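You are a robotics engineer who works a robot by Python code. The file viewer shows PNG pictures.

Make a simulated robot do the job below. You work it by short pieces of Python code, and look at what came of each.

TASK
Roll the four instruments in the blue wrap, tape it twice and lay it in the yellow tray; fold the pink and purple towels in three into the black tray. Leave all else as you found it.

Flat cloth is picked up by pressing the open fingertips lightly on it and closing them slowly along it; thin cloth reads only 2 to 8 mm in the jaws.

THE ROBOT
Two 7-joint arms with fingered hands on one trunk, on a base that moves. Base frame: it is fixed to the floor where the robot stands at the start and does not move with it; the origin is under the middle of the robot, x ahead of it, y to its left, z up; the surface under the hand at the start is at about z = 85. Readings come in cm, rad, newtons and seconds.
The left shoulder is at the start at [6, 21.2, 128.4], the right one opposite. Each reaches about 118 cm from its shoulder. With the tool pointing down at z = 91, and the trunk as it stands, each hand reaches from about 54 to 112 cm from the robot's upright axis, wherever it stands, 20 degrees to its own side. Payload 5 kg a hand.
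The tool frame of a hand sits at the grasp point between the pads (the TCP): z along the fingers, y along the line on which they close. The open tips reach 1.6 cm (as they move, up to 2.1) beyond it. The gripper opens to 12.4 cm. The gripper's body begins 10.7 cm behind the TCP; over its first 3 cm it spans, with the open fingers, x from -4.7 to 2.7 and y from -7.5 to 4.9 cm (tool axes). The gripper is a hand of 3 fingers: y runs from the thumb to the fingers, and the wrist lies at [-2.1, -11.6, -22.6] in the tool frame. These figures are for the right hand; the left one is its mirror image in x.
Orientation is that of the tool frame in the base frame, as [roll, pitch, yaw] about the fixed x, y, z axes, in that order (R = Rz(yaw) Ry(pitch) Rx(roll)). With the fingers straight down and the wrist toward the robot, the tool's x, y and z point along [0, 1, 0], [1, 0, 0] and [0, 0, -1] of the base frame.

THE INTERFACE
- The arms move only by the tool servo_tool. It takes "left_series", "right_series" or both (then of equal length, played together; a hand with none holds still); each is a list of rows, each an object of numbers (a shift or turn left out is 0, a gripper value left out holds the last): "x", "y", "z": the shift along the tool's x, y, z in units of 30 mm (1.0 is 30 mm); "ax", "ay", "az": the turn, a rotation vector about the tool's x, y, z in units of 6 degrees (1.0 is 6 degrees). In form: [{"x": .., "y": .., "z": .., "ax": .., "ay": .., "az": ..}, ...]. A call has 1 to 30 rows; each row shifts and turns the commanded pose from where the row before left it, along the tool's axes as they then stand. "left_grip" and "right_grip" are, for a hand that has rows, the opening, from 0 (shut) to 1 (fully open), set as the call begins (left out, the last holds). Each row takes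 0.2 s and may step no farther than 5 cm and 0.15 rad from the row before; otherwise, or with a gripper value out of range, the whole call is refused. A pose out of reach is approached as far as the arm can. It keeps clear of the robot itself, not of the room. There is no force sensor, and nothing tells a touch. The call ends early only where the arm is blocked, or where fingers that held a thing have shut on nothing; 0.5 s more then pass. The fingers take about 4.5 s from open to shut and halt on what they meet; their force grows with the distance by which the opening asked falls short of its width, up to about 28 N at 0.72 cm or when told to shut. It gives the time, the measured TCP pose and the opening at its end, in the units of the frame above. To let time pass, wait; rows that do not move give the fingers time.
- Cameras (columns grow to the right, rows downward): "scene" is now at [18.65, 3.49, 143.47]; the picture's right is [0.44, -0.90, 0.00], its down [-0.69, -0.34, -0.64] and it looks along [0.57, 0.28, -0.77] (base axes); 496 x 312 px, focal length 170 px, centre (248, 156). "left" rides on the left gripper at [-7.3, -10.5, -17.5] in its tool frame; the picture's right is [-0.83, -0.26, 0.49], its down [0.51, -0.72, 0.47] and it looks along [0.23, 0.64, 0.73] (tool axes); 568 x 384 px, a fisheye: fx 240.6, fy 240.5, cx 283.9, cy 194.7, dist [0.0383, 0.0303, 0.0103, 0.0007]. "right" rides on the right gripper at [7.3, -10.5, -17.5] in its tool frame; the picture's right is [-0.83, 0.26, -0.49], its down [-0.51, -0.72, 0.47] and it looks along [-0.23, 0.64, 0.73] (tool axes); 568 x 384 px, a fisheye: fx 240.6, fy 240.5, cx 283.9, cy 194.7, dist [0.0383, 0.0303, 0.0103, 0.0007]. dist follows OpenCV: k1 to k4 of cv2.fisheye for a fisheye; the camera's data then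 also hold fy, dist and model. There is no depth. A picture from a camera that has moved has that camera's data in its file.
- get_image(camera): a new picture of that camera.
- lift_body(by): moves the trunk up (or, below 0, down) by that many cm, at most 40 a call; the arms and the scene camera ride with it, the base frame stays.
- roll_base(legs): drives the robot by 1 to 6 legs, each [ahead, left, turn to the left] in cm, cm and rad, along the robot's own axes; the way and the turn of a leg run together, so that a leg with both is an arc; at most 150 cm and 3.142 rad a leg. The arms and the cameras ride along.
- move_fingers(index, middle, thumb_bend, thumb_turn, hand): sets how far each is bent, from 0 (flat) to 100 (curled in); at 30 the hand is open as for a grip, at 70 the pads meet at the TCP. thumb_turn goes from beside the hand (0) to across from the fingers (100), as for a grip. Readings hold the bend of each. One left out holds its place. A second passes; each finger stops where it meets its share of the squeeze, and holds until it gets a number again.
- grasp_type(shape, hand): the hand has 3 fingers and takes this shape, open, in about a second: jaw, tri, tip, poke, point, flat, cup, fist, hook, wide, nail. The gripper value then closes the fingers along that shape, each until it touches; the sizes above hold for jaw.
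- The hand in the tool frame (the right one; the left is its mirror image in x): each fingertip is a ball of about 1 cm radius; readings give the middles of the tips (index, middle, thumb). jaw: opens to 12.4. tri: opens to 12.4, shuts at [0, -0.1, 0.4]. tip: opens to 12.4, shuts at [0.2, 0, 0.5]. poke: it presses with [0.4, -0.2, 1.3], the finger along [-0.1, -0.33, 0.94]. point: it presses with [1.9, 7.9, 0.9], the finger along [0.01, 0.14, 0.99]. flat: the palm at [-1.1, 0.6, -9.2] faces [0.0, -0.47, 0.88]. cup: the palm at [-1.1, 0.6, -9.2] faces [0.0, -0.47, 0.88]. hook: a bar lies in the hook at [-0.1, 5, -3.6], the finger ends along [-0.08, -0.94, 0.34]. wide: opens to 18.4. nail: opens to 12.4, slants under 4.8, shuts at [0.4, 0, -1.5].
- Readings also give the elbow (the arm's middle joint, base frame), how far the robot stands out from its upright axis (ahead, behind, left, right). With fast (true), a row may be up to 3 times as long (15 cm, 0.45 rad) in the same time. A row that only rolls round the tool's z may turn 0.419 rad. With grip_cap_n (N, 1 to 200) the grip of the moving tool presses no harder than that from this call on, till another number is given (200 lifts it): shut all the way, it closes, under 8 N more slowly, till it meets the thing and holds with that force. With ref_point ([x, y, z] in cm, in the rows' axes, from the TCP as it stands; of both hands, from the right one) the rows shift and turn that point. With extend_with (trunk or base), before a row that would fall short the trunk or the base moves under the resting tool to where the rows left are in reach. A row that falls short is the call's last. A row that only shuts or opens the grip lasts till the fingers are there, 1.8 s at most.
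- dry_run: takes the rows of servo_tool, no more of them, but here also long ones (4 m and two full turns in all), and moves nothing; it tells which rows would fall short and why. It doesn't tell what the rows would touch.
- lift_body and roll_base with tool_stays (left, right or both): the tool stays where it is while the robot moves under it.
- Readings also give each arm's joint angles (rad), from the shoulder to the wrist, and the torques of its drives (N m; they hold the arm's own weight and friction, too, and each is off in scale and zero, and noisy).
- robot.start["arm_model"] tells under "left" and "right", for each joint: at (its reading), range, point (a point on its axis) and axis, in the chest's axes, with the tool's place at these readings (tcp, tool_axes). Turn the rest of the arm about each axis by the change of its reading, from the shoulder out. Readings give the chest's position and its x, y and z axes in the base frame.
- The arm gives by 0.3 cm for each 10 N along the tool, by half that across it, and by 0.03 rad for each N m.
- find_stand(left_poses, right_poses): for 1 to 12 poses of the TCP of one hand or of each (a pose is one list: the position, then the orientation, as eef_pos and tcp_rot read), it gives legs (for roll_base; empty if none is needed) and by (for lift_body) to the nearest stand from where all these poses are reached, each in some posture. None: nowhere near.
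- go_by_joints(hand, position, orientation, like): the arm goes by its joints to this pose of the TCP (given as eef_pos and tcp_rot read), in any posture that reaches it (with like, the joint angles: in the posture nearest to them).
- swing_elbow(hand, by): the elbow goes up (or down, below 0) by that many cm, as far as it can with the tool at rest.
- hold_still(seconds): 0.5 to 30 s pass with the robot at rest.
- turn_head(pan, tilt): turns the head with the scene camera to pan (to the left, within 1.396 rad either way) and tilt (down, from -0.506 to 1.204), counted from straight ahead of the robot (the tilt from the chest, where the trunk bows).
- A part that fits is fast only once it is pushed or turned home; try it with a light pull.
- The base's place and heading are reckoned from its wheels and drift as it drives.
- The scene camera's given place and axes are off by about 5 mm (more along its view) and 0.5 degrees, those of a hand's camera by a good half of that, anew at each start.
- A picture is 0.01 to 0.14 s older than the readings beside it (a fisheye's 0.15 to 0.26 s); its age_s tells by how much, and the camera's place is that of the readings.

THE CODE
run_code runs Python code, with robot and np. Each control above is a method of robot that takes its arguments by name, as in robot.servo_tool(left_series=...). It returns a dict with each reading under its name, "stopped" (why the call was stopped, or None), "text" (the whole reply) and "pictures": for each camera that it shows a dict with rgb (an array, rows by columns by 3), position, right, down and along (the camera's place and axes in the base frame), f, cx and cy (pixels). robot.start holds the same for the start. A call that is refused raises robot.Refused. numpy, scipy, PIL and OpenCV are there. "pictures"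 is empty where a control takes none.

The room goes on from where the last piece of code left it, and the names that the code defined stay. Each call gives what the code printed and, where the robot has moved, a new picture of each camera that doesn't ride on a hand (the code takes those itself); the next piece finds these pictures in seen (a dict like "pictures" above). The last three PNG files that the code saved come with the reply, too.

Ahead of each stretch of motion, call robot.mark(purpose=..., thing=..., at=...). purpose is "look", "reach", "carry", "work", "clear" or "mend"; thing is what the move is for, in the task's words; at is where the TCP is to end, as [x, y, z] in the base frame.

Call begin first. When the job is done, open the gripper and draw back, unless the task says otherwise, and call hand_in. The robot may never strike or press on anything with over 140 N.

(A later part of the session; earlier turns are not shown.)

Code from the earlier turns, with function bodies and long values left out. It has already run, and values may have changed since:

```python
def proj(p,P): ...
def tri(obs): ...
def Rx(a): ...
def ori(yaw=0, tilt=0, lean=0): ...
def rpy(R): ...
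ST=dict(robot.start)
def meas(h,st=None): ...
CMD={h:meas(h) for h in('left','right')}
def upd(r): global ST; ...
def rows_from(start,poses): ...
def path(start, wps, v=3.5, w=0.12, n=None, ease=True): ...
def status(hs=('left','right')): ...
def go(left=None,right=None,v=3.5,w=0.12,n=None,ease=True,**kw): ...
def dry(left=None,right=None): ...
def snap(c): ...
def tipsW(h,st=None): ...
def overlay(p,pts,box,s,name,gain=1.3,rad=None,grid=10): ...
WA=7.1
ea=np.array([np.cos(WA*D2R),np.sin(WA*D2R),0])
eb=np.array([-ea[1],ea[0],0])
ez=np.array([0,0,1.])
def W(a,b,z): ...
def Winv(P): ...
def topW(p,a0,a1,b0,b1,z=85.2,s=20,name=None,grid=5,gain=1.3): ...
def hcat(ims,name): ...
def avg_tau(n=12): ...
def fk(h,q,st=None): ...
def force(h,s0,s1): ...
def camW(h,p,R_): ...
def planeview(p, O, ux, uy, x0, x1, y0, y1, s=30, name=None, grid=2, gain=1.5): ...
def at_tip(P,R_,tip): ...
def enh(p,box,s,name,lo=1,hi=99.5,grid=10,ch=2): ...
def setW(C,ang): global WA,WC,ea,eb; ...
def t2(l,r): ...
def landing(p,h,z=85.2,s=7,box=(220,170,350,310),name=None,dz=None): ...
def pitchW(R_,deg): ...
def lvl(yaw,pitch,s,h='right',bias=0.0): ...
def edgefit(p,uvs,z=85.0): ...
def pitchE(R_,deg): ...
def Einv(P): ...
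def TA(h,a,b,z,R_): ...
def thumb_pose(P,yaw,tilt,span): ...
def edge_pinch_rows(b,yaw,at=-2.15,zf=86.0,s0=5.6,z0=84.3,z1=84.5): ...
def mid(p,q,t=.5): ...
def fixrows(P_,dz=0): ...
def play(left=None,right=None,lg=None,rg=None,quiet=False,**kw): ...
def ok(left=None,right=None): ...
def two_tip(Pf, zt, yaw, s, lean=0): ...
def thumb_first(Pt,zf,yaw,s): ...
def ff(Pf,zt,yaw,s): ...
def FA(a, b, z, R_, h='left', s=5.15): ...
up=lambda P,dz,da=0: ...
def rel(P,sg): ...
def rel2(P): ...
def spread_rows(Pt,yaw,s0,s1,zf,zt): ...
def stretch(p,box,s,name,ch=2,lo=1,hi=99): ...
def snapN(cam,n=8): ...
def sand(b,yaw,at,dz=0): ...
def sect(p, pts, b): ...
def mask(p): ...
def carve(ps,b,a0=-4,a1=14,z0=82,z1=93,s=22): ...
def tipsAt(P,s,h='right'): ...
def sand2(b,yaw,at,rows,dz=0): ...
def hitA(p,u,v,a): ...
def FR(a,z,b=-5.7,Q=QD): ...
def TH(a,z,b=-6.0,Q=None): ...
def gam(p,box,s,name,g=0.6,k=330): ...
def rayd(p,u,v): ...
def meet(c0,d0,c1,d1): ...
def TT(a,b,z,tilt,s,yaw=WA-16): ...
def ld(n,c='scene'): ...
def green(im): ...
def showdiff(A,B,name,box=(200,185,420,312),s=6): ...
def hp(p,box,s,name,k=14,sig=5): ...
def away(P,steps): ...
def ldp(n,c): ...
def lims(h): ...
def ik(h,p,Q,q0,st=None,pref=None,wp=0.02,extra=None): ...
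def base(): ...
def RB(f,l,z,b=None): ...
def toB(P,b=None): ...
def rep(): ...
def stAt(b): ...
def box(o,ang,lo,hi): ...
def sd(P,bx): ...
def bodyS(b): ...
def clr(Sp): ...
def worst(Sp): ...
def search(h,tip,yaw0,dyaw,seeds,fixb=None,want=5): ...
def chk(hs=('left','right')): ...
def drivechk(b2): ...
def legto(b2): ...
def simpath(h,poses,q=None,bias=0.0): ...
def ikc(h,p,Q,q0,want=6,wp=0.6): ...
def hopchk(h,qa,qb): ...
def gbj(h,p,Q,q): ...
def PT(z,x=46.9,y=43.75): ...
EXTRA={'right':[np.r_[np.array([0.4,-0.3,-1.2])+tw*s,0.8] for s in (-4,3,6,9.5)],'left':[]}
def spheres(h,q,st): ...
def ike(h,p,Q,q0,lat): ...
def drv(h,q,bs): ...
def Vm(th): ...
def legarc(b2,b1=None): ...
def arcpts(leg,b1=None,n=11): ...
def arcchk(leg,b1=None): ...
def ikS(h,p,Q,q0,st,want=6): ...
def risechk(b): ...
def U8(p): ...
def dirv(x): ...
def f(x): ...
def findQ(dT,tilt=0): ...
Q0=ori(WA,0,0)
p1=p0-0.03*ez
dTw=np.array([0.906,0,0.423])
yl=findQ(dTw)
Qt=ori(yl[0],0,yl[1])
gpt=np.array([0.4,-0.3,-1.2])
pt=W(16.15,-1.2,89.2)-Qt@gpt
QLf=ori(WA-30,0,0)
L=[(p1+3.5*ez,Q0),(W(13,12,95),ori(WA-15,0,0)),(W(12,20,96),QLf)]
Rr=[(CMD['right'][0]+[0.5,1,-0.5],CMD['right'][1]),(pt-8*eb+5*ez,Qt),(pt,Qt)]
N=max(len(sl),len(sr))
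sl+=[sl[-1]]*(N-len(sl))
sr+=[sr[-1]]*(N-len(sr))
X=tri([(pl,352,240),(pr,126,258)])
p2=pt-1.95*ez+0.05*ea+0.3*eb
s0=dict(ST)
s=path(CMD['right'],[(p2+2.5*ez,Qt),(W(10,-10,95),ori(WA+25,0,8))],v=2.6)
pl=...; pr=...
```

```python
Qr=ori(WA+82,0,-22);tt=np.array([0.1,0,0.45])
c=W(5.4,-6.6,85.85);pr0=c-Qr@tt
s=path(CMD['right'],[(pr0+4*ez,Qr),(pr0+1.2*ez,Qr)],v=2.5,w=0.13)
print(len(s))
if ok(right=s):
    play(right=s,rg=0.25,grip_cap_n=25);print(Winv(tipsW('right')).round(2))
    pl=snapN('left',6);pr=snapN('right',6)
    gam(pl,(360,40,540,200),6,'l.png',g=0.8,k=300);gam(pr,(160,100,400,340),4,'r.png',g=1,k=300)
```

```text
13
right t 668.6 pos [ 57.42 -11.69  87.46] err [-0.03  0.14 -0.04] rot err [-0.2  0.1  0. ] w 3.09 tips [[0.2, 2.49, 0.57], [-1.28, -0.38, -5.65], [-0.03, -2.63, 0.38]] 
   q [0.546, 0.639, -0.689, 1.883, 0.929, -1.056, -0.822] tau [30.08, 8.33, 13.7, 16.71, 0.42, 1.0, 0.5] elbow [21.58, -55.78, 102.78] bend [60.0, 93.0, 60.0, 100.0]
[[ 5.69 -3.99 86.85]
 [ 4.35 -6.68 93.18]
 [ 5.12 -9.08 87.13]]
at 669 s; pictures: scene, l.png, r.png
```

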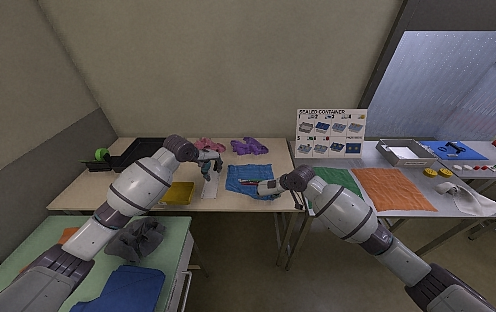

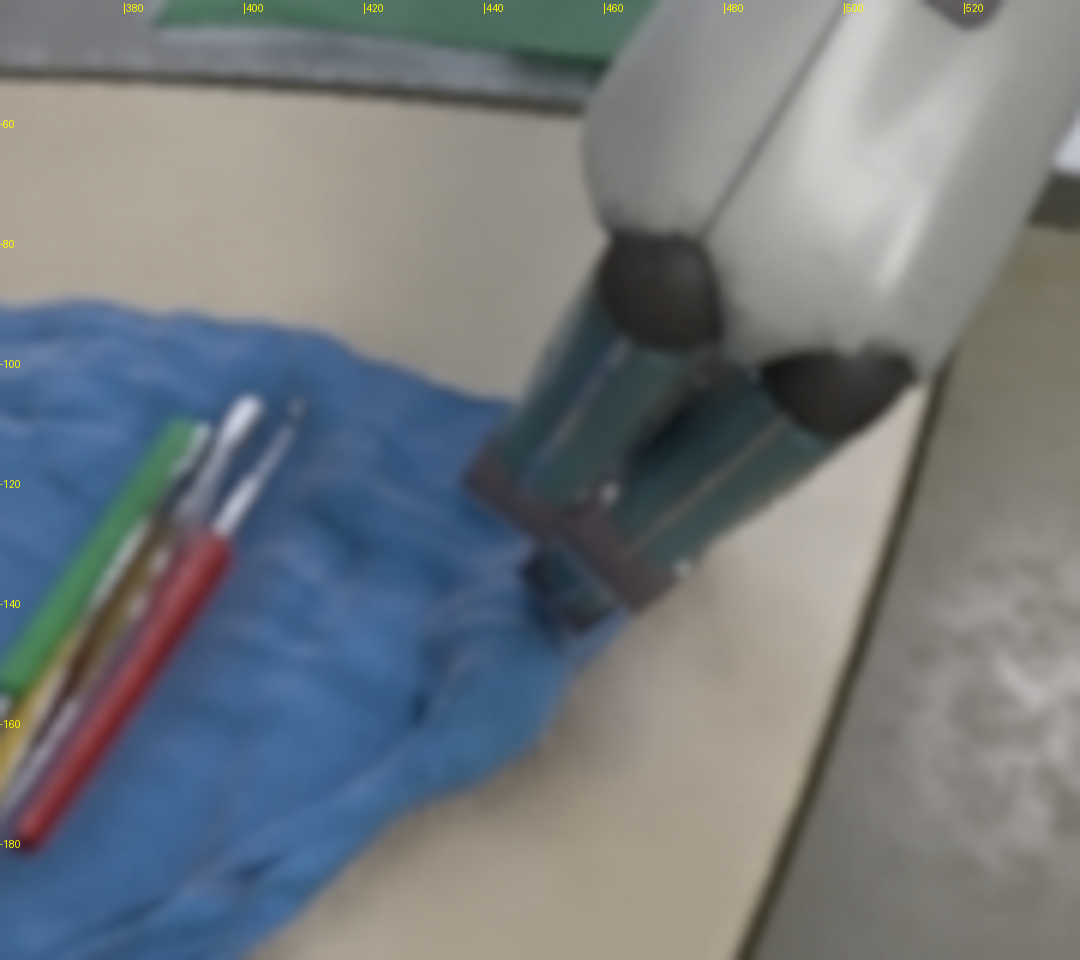

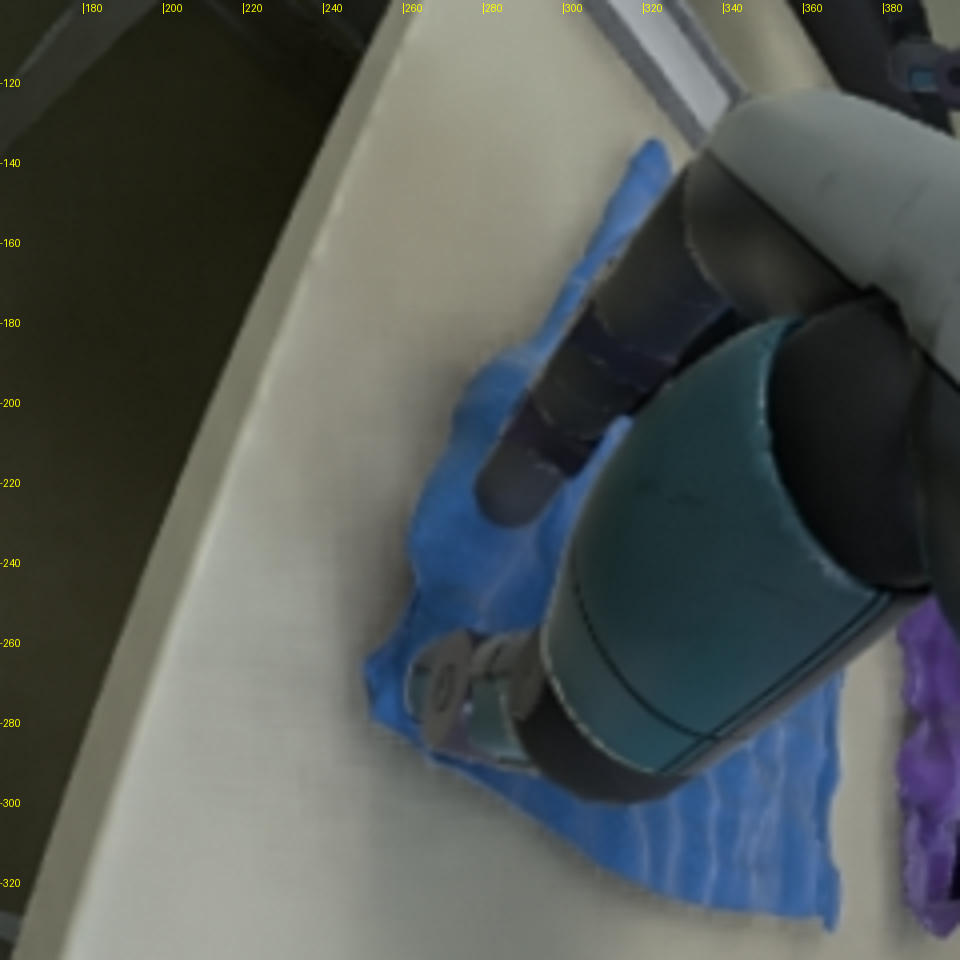

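```python
pl=snapN('left',12);gam(pl,(325,90,425,195),10,'l.png',g=0.8,k=300)
print([proj(pr,W(a,b,85.3)).round(0) for a,b in[(5.69,-3.99),(5.12,-9.08)]])
topW(U8(pr),0,12,-14,4,z=85.4,s=40,name='a.png',gain=1.2,grid=2)
```

```text
[array([277., 227.]), array([262., 272.])]
at 669 s; pictures: l.png, a.png
```

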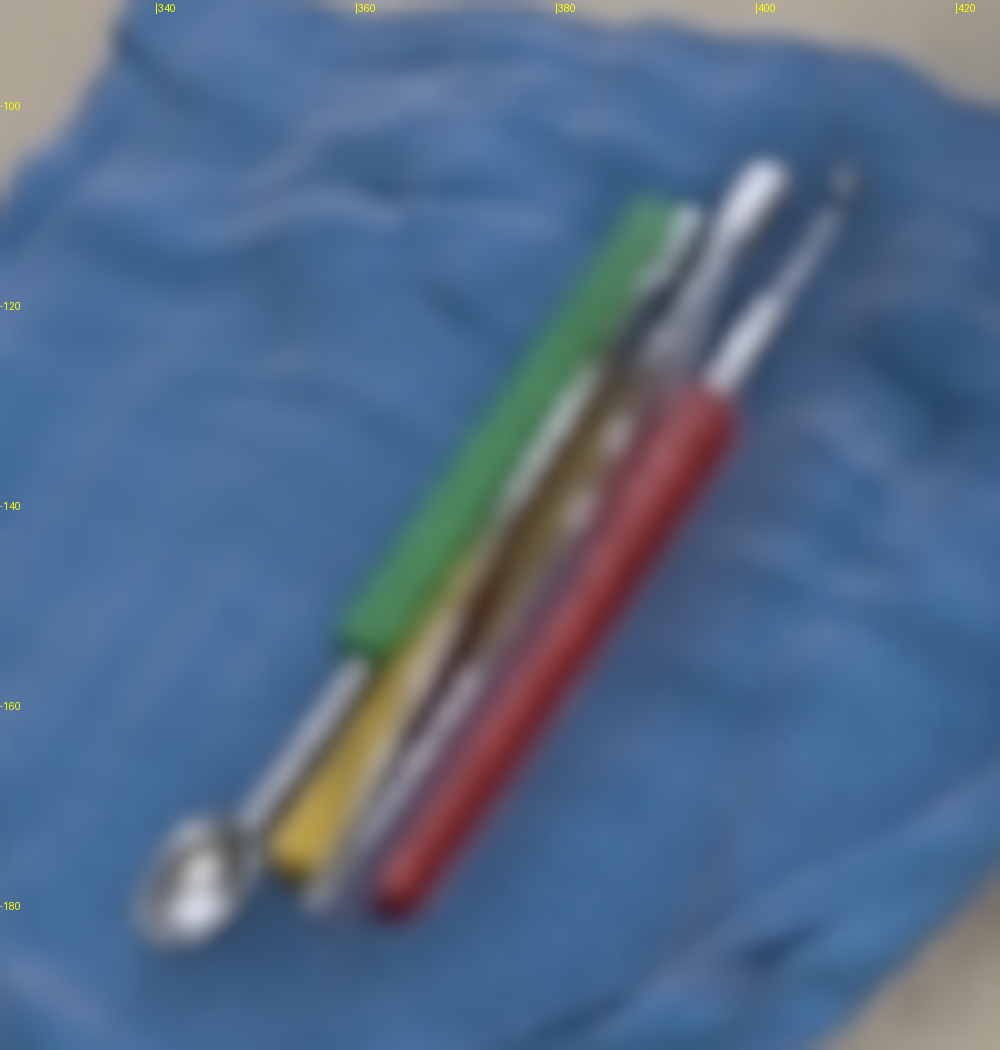

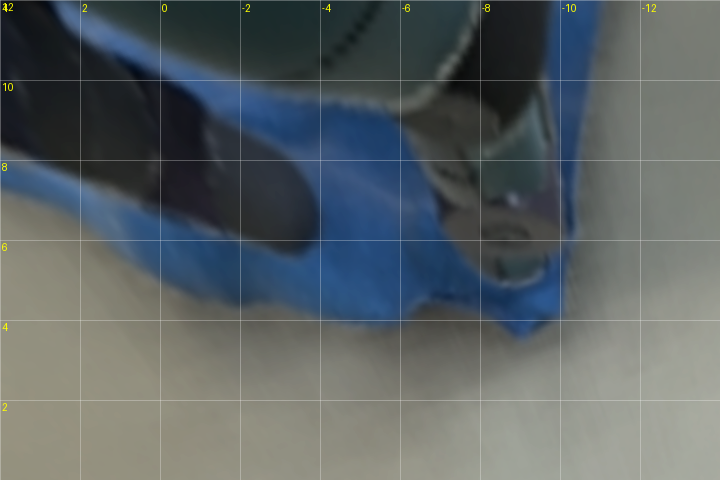

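```python
Qr=ori(WA+84,2,-22);pr0=W(5.2,-6.5,85.9)-Qr@tt
s0=dict(ST);play(right=path(CMD['right'],[(pr0,Qr)],v=0.7),quiet=True);F=force('right',s0,ST);print(F,Winv(tipsW('right')).round(2))
robot.mark(purpose='work',thing='near edge of the blue wrap, folded over the instruments',at=[float(x) for x in W(21,-6,87)])
play(right=[(pr0,Qr)]*8,rg=0,quiet=True);print(ST['right_gripper_width'],force('right',s0,ST))
s=path(CMD['right'],[(pr0+1.5*ez+0.2*ea,Qr),(pr0+5*ez+2.5*ea-0.5*eb,ori(WA+84,2,-12))],v=1.5)
play(right=s,quiet=True);print(ST['right_gripper_width'],ST['stopped'])
pl=snapN('left',6);pr=snapN('right',6)
gam(pl,(300,40,540,260),5,'l.png',g=0.8,k=300);gam(pr,(160,100,400,340),4,'r.png',g=1,k=300)
```

```text
[-1.2 -1.9  8.6] [[ 5.35 -3.97 86.08]
 [ 4.06 -6.9  92.31]
 [ 4.94 -9.1  86.32]]
0.0 [-2.6  0.9  8.5]
0.0 None
at 675 s; pictures: scene, l.png, r.png
```

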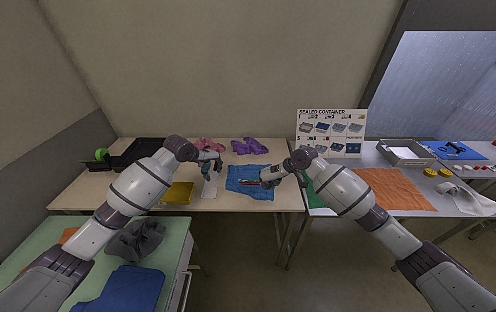

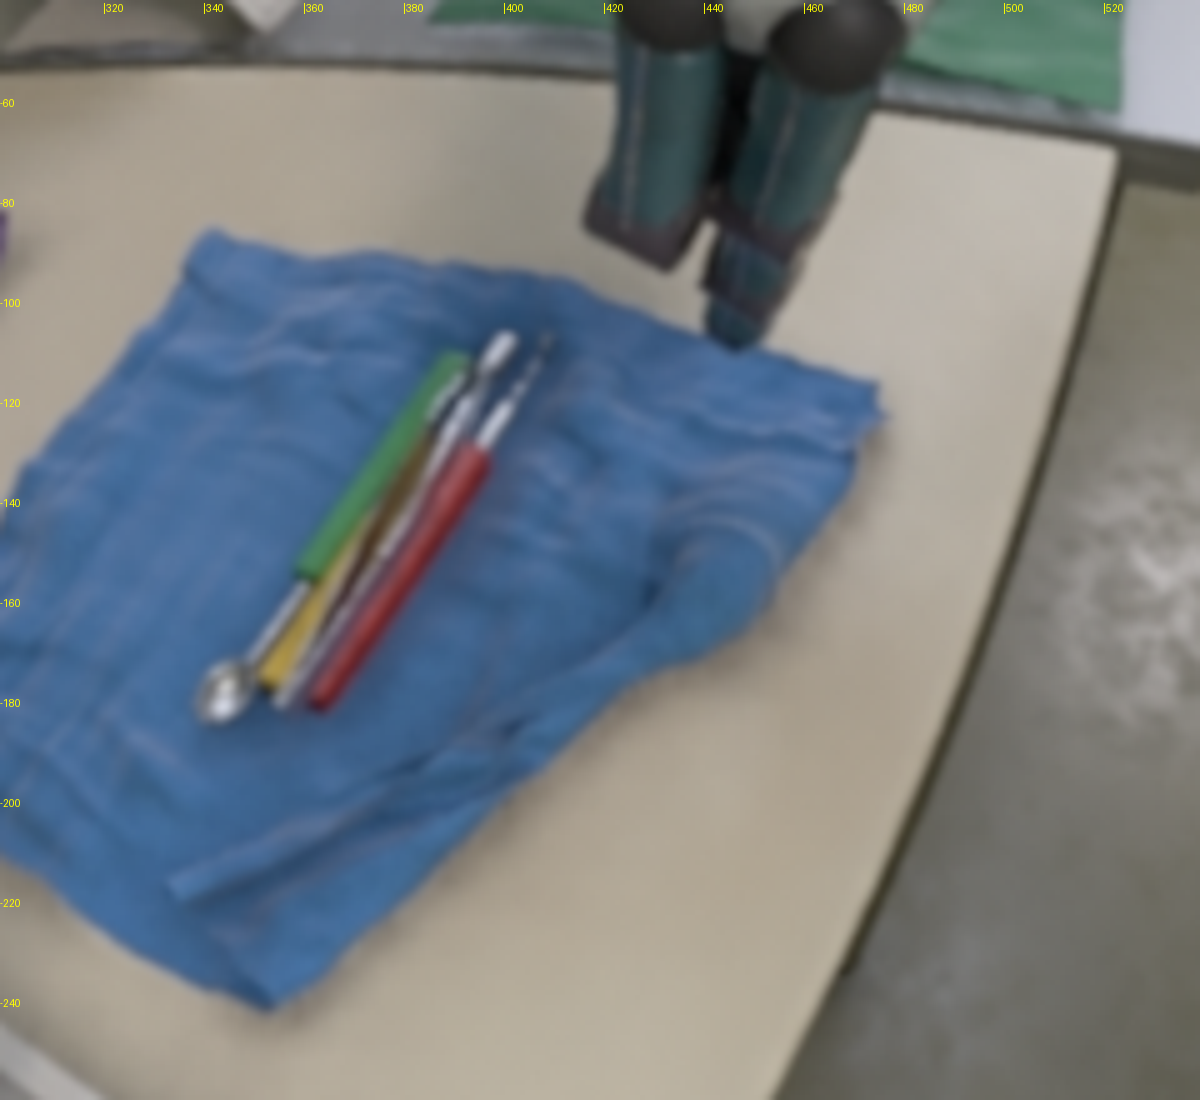

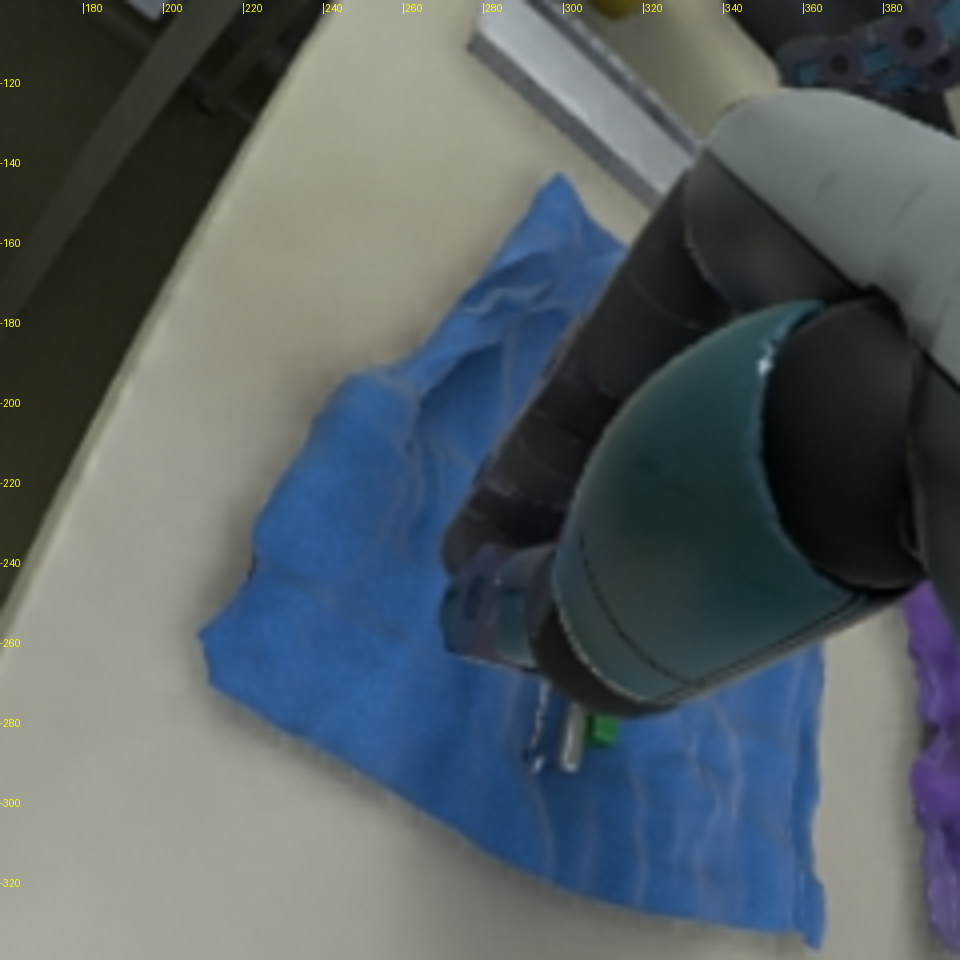

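```python
robot.mark(purpose='mend',thing='near right corner of the blue wrap (missed pinch)',at=[float(x) for x in W(5.6,-6.3,86.3)])
Qr=ori(WA+86,3,0);pr0=W(5.7,-6.2,85.8)-Qr@tt
s=path(CMD['right'],[(pr0+1.5*ez,Qr)],n=9)
play(right=s,rg=0.3,quiet=True);print(Winv(tipsW('right')).round(2))
s0=dict(ST);play(right=path(CMD['right'],[(pr0,Qr)],v=0.7),quiet=True);F=force('right',s0,ST);print(F,Winv(tipsW('right')).round(2))
p_a=snapN('right',5)
play(right=[(pr0,Qr)]*5,rg=0.11,quiet=True);print(ST['right_gripper_width'],force('right',s0,ST),Winv(tipsW('right')).round(2))
pl=snapN('left',6);pr=snapN('right',6)
gam(pl,(380,60,520,180),7,'l.png',g=0.8,k=300);hcat([gam(p_a,(220,180,340,310),5,'r.png',g=1,k=330),gam(pr,(220,180,340,310),5,'r.png',g=1,k=330)],'r.png')
```

```text
[[ 5.9  -3.09 87.28]
 [ 7.04 -6.88 93.28]
 [ 5.57 -9.1  87.23]]
[-1.4 -2.4 11.8] [[ 5.92 -3.29 86.21]
 [ 7.05 -6.89 92.21]
 [ 5.63 -9.06 86.21]]
0.79 [-1.8  0.4  8.8] [[ 5.43 -5.13 86.11]
 [ 6.93 -6.78 93.52]
 [ 5.69 -6.87 86.31]]
at 680 s; pictures: scene, l.png, r.png
```

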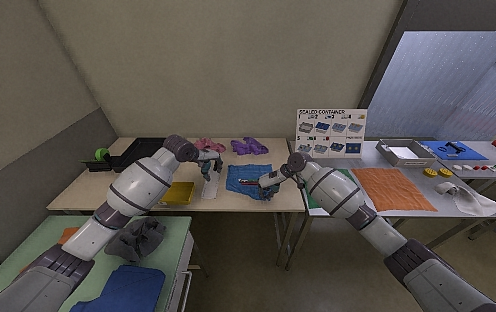

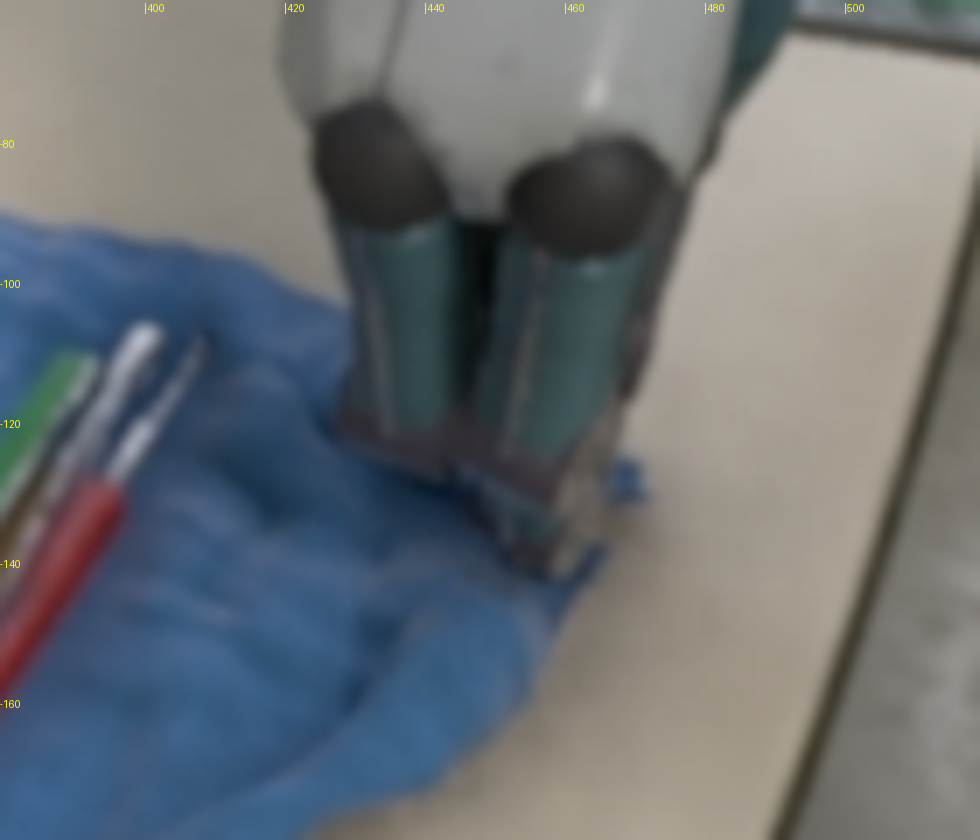

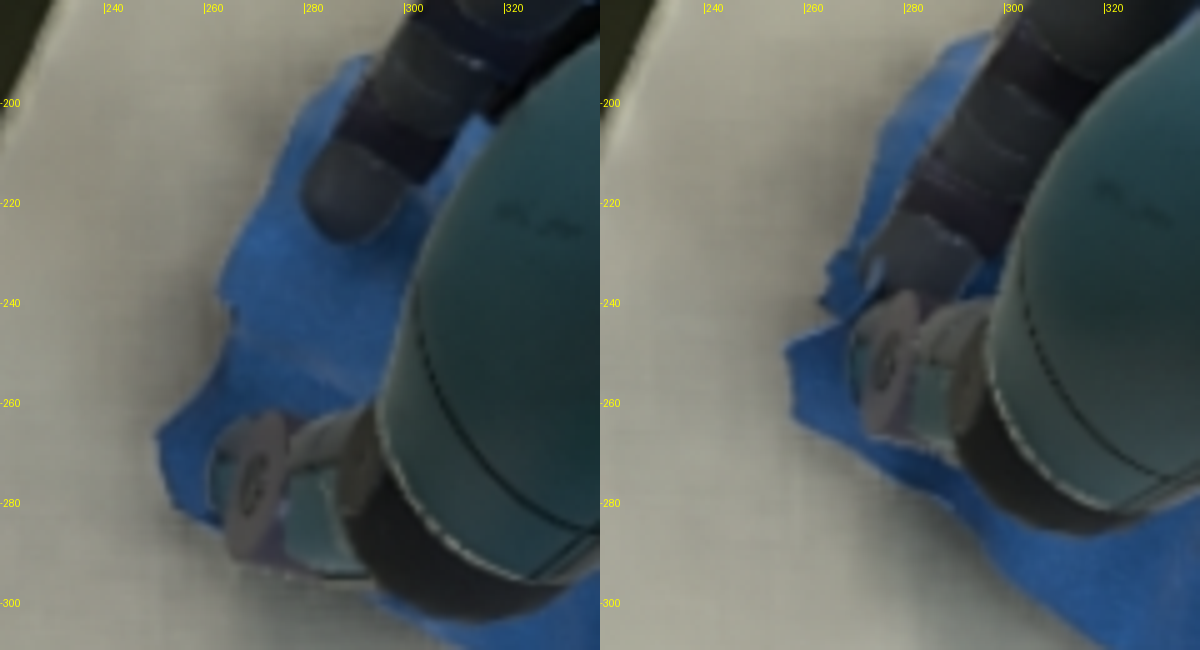

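```python
play(right=[(pr0,Qr)]*4,rg=0,quiet=True);print(ST['right_gripper_width'],ST['right_fingertips'])
robot.mark(purpose='work',thing='near edge of the blue wrap, folded over the instruments',at=[float(x) for x in W(21,-6,87)])
s=path(CMD['right'],[(pr0+1.5*ez+0.1*ea,Qr),(pr0+5*ez+2*ea-0.5*eb,Qr)],v=1.5)
play(right=s,quiet=True);print(ST['right_gripper_width'],ST['stopped'],ST['right_fingertips'])
pl=snapN('left',6);pr=snapN('right',6)
gam(pl,(300,40,540,260),5,'l.png',g=0.8,k=300);gam(pr,(160,100,400,340),4,'r.png',g=1,k=300)
```

```text
0.45 [[0.49, 0.59, 0.39], [-1.22, -0.25, -7.12], [0.05, -0.67, 0.1]]
STOPPED stopped in row 6 (right hand): the held thing left the tool; the commanded pose is now the measured one
right t 683.0 pos [ 59.69 -11.53  90.96] err [-0.23  0.11 -0.29] rot err [-0.1 -0.  -0.2] w 0.0 tips [[0.34, 0.86, 0.68], [-1.3, -0.5, -6.08], [-0.13, -0.75, 0.36]] 
   q [0.747, 0.569, -0.684, 1.618, 1.346, -1.332, -0.887] tau [37.93, 7.02, 13.16, 15.01, 1.48, 0.43, 0.16] elbow [28.79, -51.9, 106.01] bend [68.0, 95.0, 70.0, 100.0]
0.0 stopped in row 6 (right hand): the held thing left the tool; the commanded pose is now the measured one [[0.34, 0.86, 0.68], [-1.3, -0.5, -6.08], [-0.13, -0.75, 0.36]]
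at 683 s; pictures: scene, l.png, r.png
```

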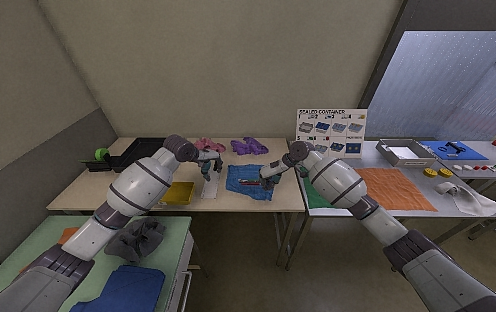

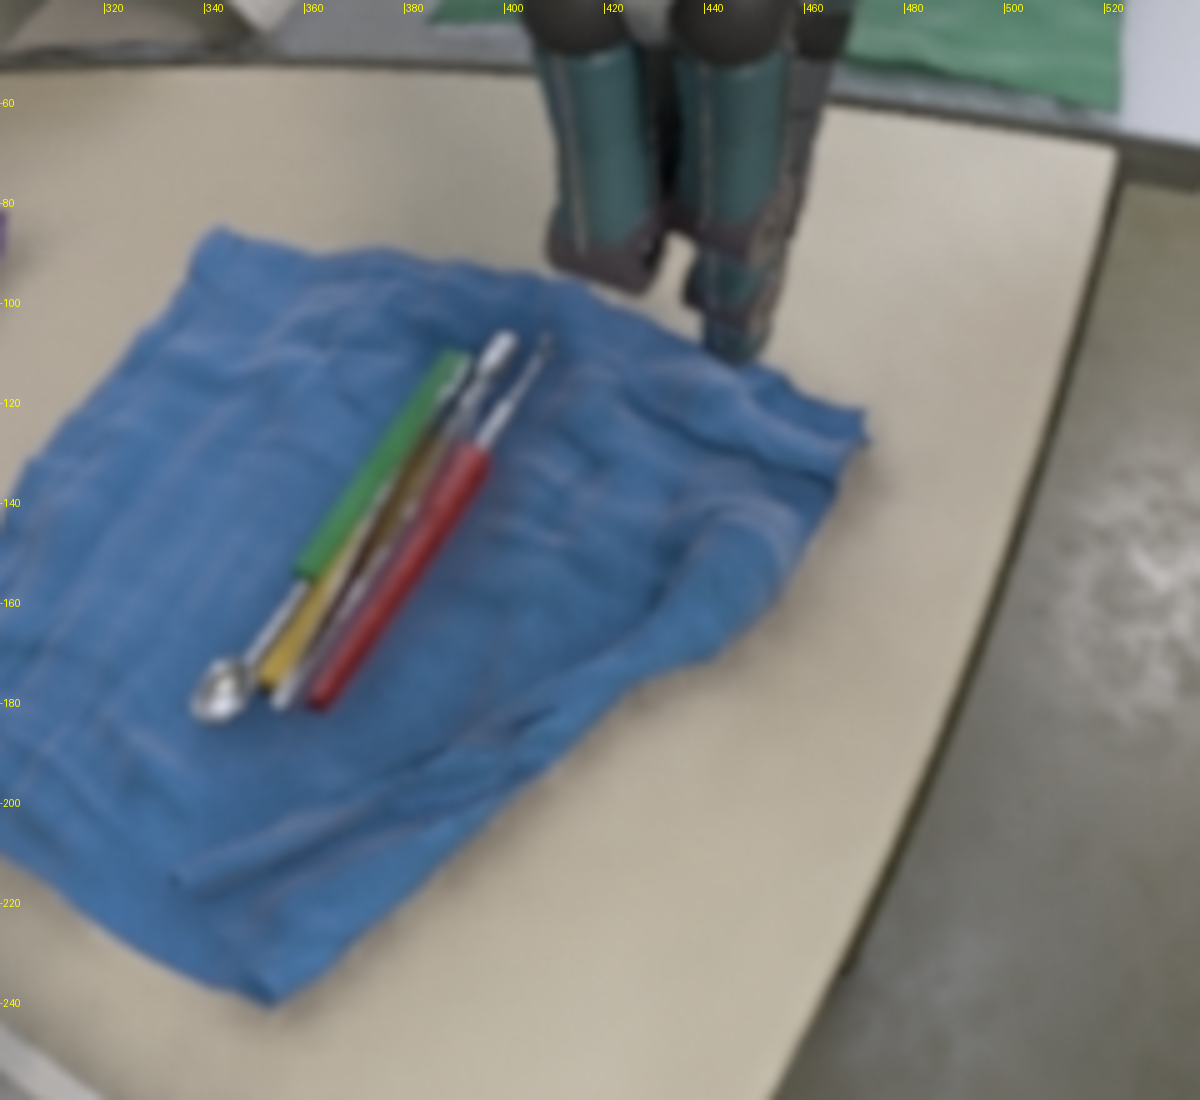

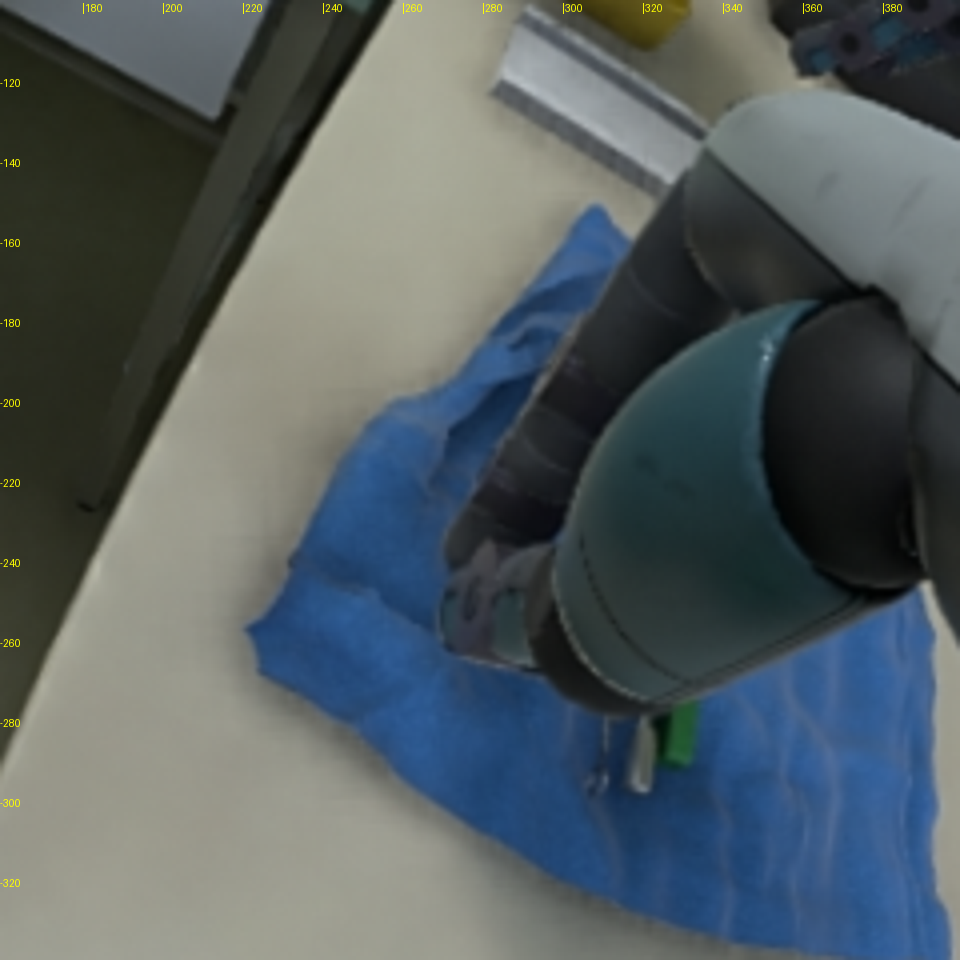

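```python
def FP(P,yaw,tilt,s): return at_tip(P,ori(yaw,tilt),[0,s/2-0.05,0.48])   # pose by the fingers' line
PA=W(17.9,12.3,85.85)
A0=FP(PA,WA-5,0.5,4.6)
sl=path(CMD['left'],[up(A0,5),up(A0,1.8)],v=2.5)
Rh=(W(9,-9.5,92),ori(WA+15,0,0))
sr=path(CMD['right'],[Rh],w=0.13)
if ok(sl,sr):
    robot.mark(purpose='mend',thing='folded left corner of the blue wrap',at=[float(x) for x in A0[0]])
    play(sl,sr,lg=0.205,quiet=True);print(Winv(tipsW('left')).round(2))
    pl=snapN('left',6);pr=snapN('right',6)
    landing(U8(pl),'left',z=85.6,s=6,box=(220,170,370,320),name='l.png');gam(pr,(60,60,300,260),5,'r.png',g=1,k=300)
```

```text
Traceback (most recent call last):
  File "code293", line 7, in <module>
    if ok(sl,sr):
       ~~^^^^^^^
  File "code115", line 16, in ok
    t=robot.dry_run(**a)['text'];good='every row is in reach' in t
      ~~~~~~~~~~~~~^^^^^
Refused: give rows for one hand, or as many for the one as for the other
at 683 s; pictures: none, as the robot has not moved
```

```python
_ok=ok
def ok(left=None,right=None):
    if left and right:
        N=max(len(left),len(right));left=list(left)+[left[-1]]*(N-len(left));right=list(right)+[right[-1]]*(N-len(right))
    if max(len(left or []),len(right or []))>30:
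        k=lambda s:None if not s else [s[i] for i in sorted(set(np.round(np.linspace(0,len(s)-1,30)).astype(int)))]
        left,right=k(left),k(right)
    return _ok(left,right)
if ok(sl,sr):
    robot.mark(purpose='mend',thing='folded left corner of the blue wrap',at=[float(x) for x in A0[0]])
    play(sl,sr,lg=0.205,quiet=True);print(Winv(tipsW('left')).round(2))
    pl=snapN('left',6);pr=snapN('right',6)
    landing(U8(pl),'left',z=85.6,s=6,box=(220,170,370,320),name='l.png');gam(pr,(60,60,300,260),5,'r.png',g=1,k=300)
```

```text
[[17.96 11.5  87.7 ]
 [18.12 13.79 87.77]
 [13.29 12.8  87.82]]
at 686 s; pictures: scene, tmp.png, l.png, r.png
```

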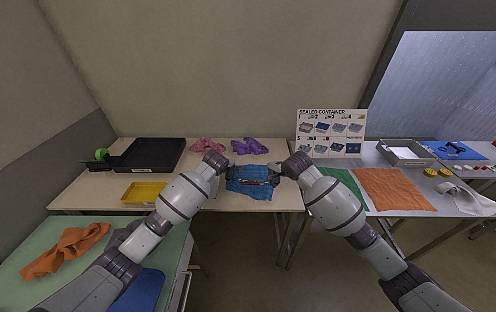

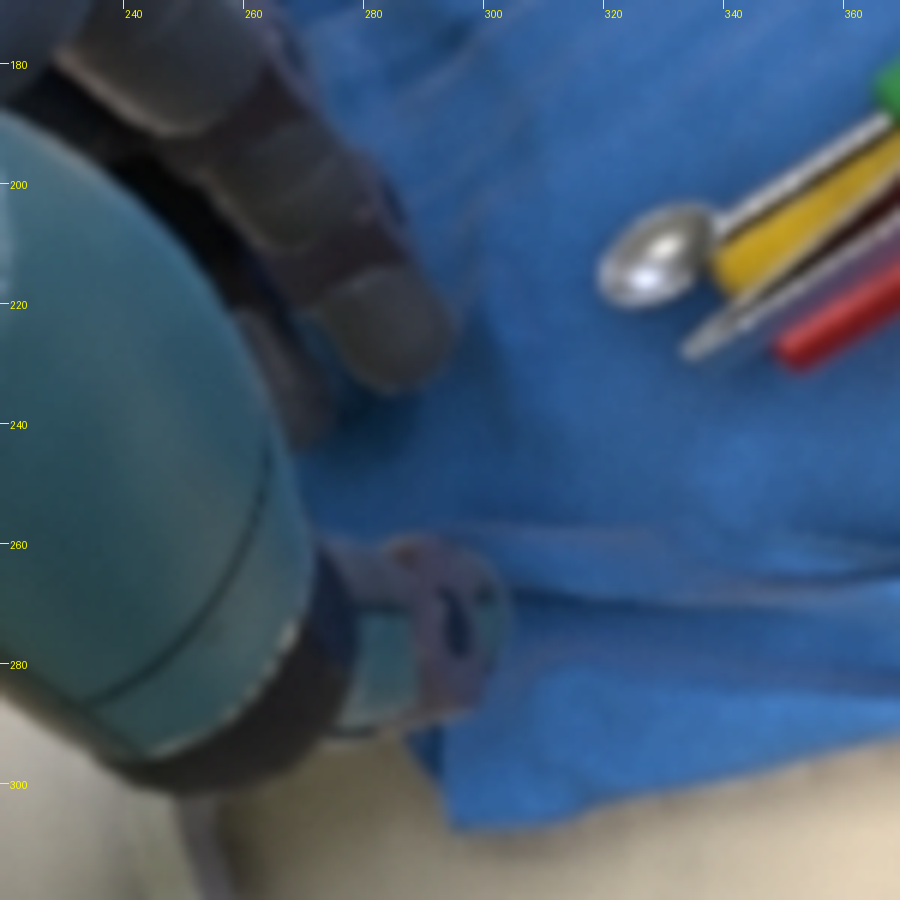

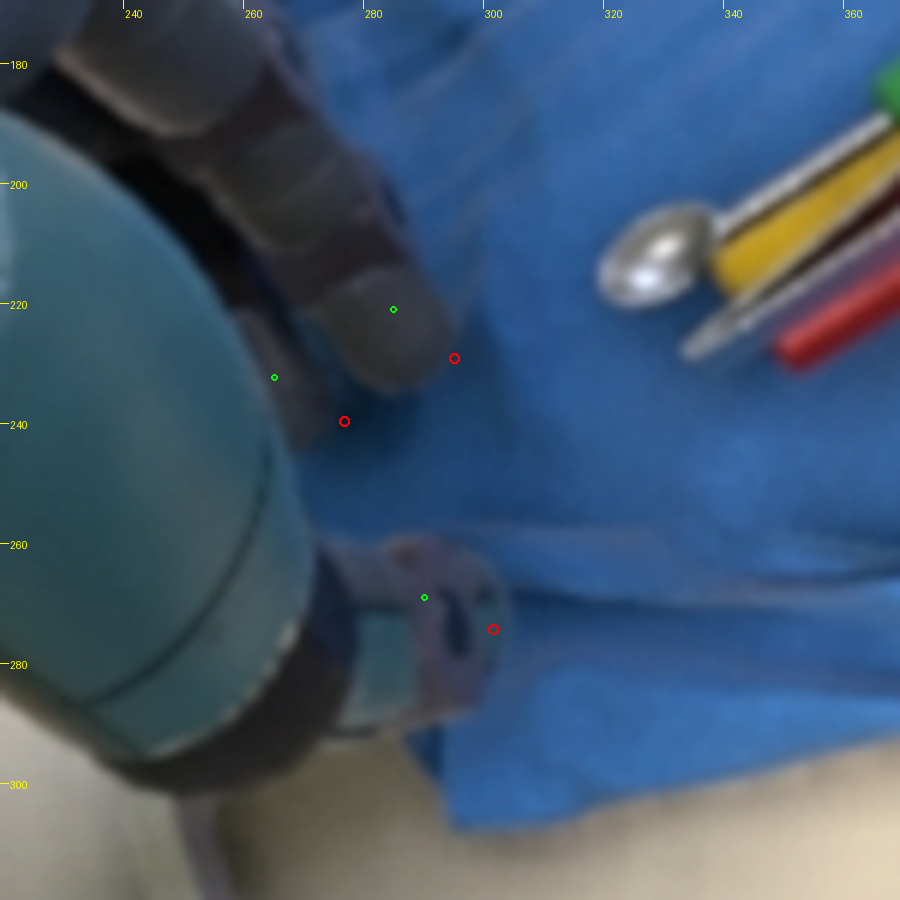

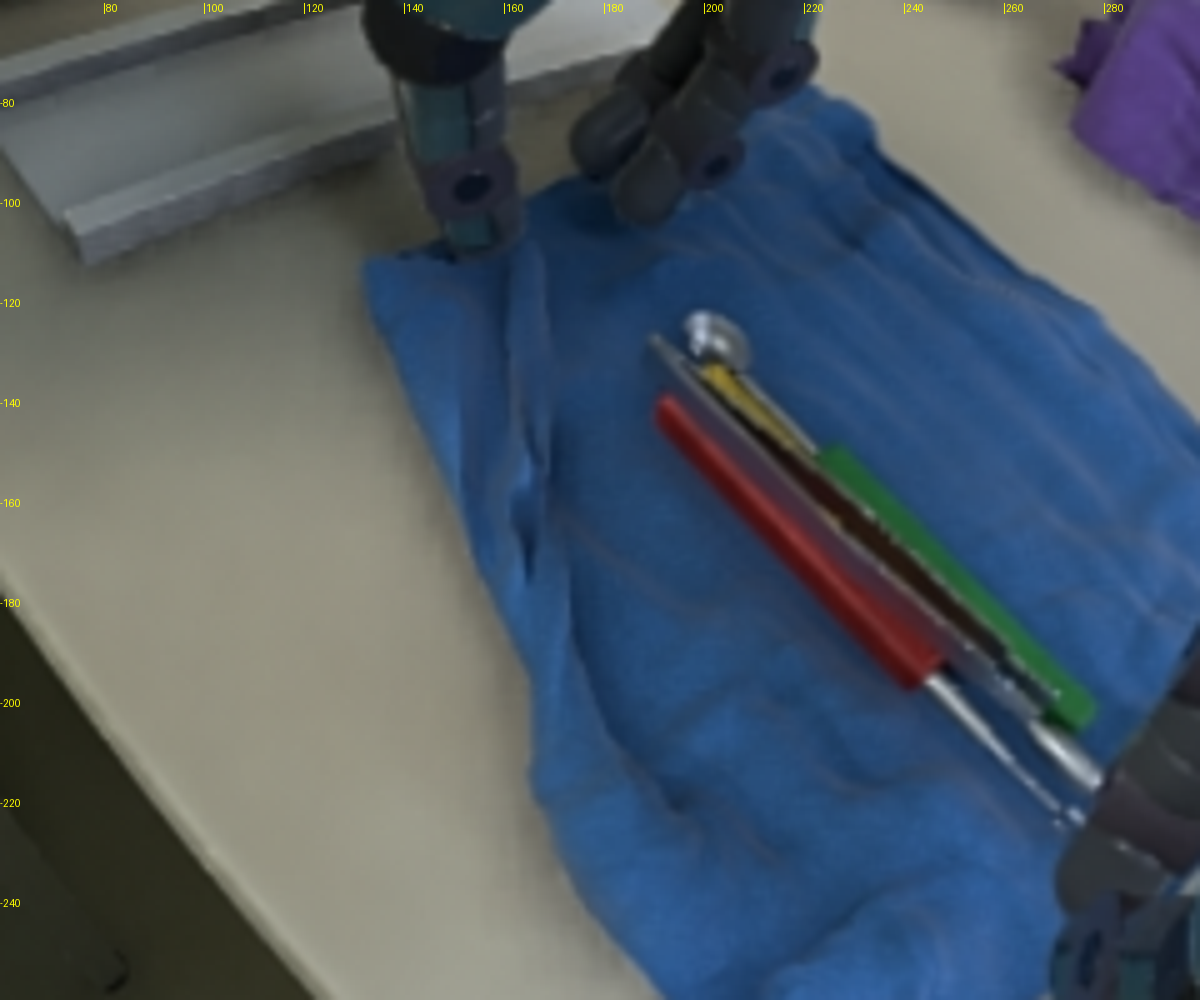

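```python
PA=W(18.85,12.2,85.95)
A0=FP(PA,WA-5,0.3,4.6)
s0=dict(ST);play(left=path(CMD['left'],[up(A0,1.3),A0],v=0.9),quiet=True);print(force('left',s0,ST),Winv(tipsW('left')).round(2))
s=[FP(PA-0.0*ez,WA-5-6*i/18,0.3,min(14.0,4.6+0.53*i)) for i in range(1,20)]
if ok(left=s):
    play(left=s,lg=0.97,quiet=True);print(force('left',s0,ST),Winv(tipsW('left')).round(2))
    pl=snapN('left',6);pr=snapN('right',6)
    gam(pl,(220,130,480,384),4,'l.png',g=0.8,k=300);gam(pr,(60,60,300,320),4,'r.png',g=1,k=300)
```

```text
[-1.8  0.4  2.7] [[18.94 11.35 86.03]
 [19.1  13.64 86.1 ]
 [14.27 12.65 86.16]]
[0.1 0.3 1. ] [[18.56 11.5  85.98]
 [19.43 13.79 86.06]
 [ 5.23 14.96 86.09]]
at 691 s; pictures: scene, l.png, r.png
```

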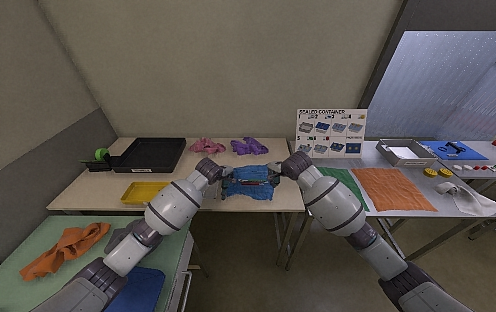

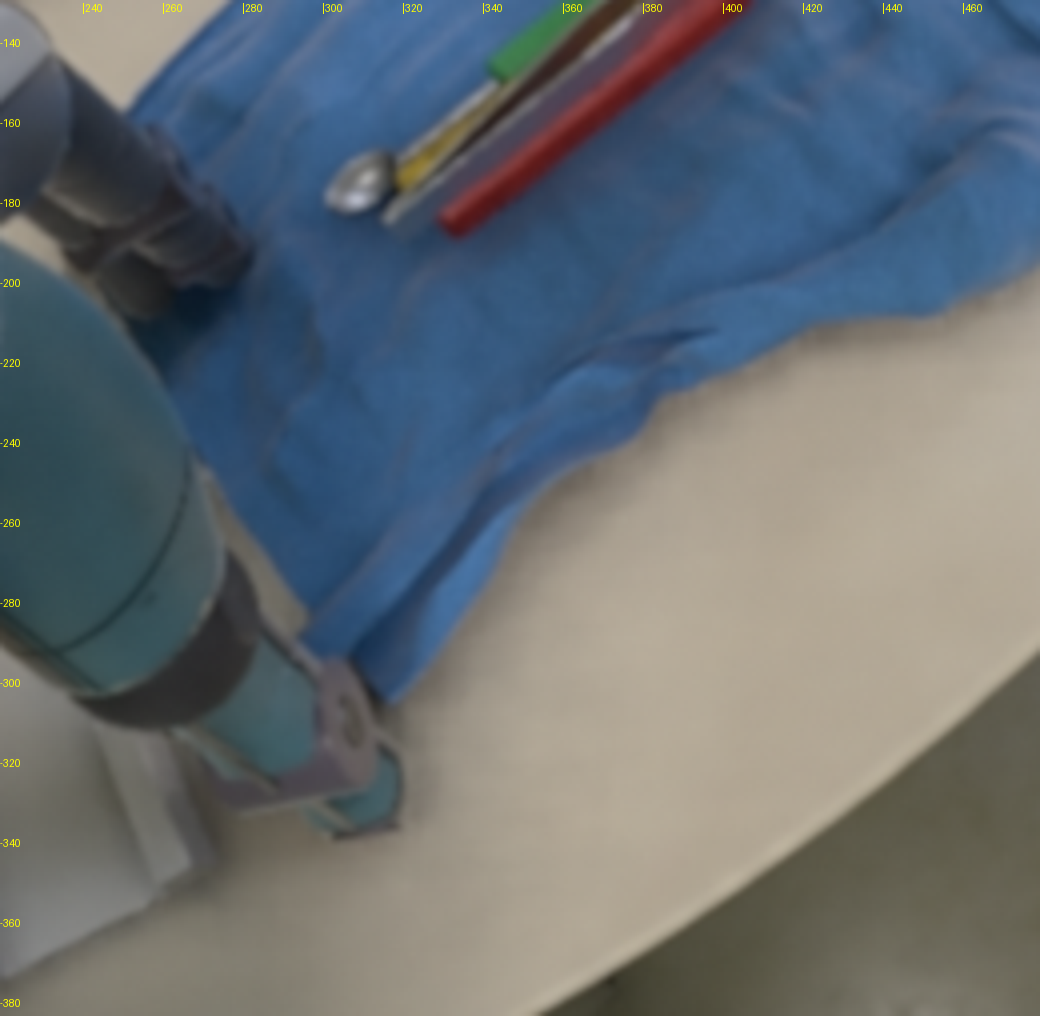

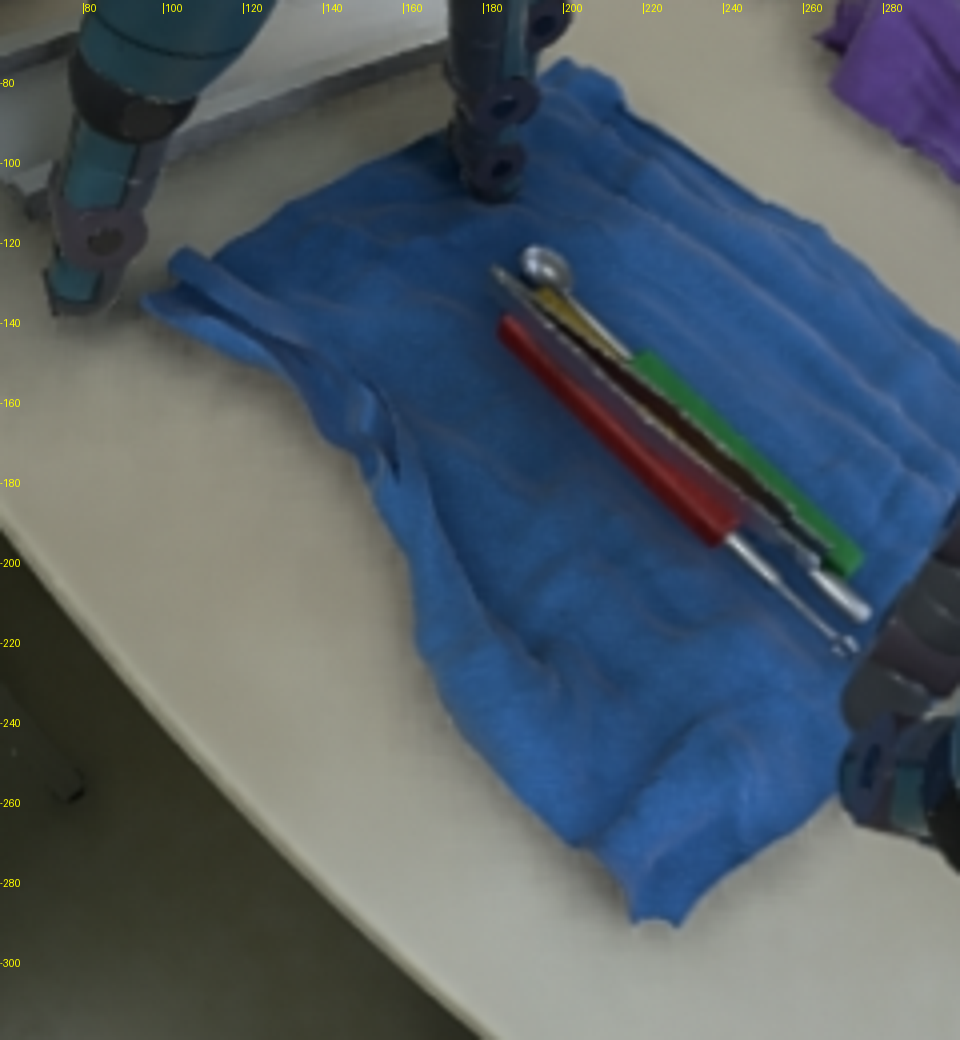

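```python
for n,l_,r_ in [('Ztop corner',(295,288),(104,122)),('fold corner',(316,304),(95,134)),('mid',(360,220),(152,156))]:
    X=tri([(pl,*l_),(pr,*r_)]);print(n,Winv(X[0]).round(2),X[1])
hcat([topW(U8(pl),0,20,-12,18,z=85.8,s=22,gain=1.4,grid=2),topW(U8(pr),0,20,-12,18,z=85.8,s=22,gain=1.3,grid=2)],'a.png')
```

```text
Ztop corner [ 7.45 14.15 87.09] [0.26 0.26]
fold corner [ 5.72 13.5  86.62] [0.13 0.13]
mid [ 8.92  7.03 86.83] [0.1 0.1]
at 691 s; pictures: a.png
```

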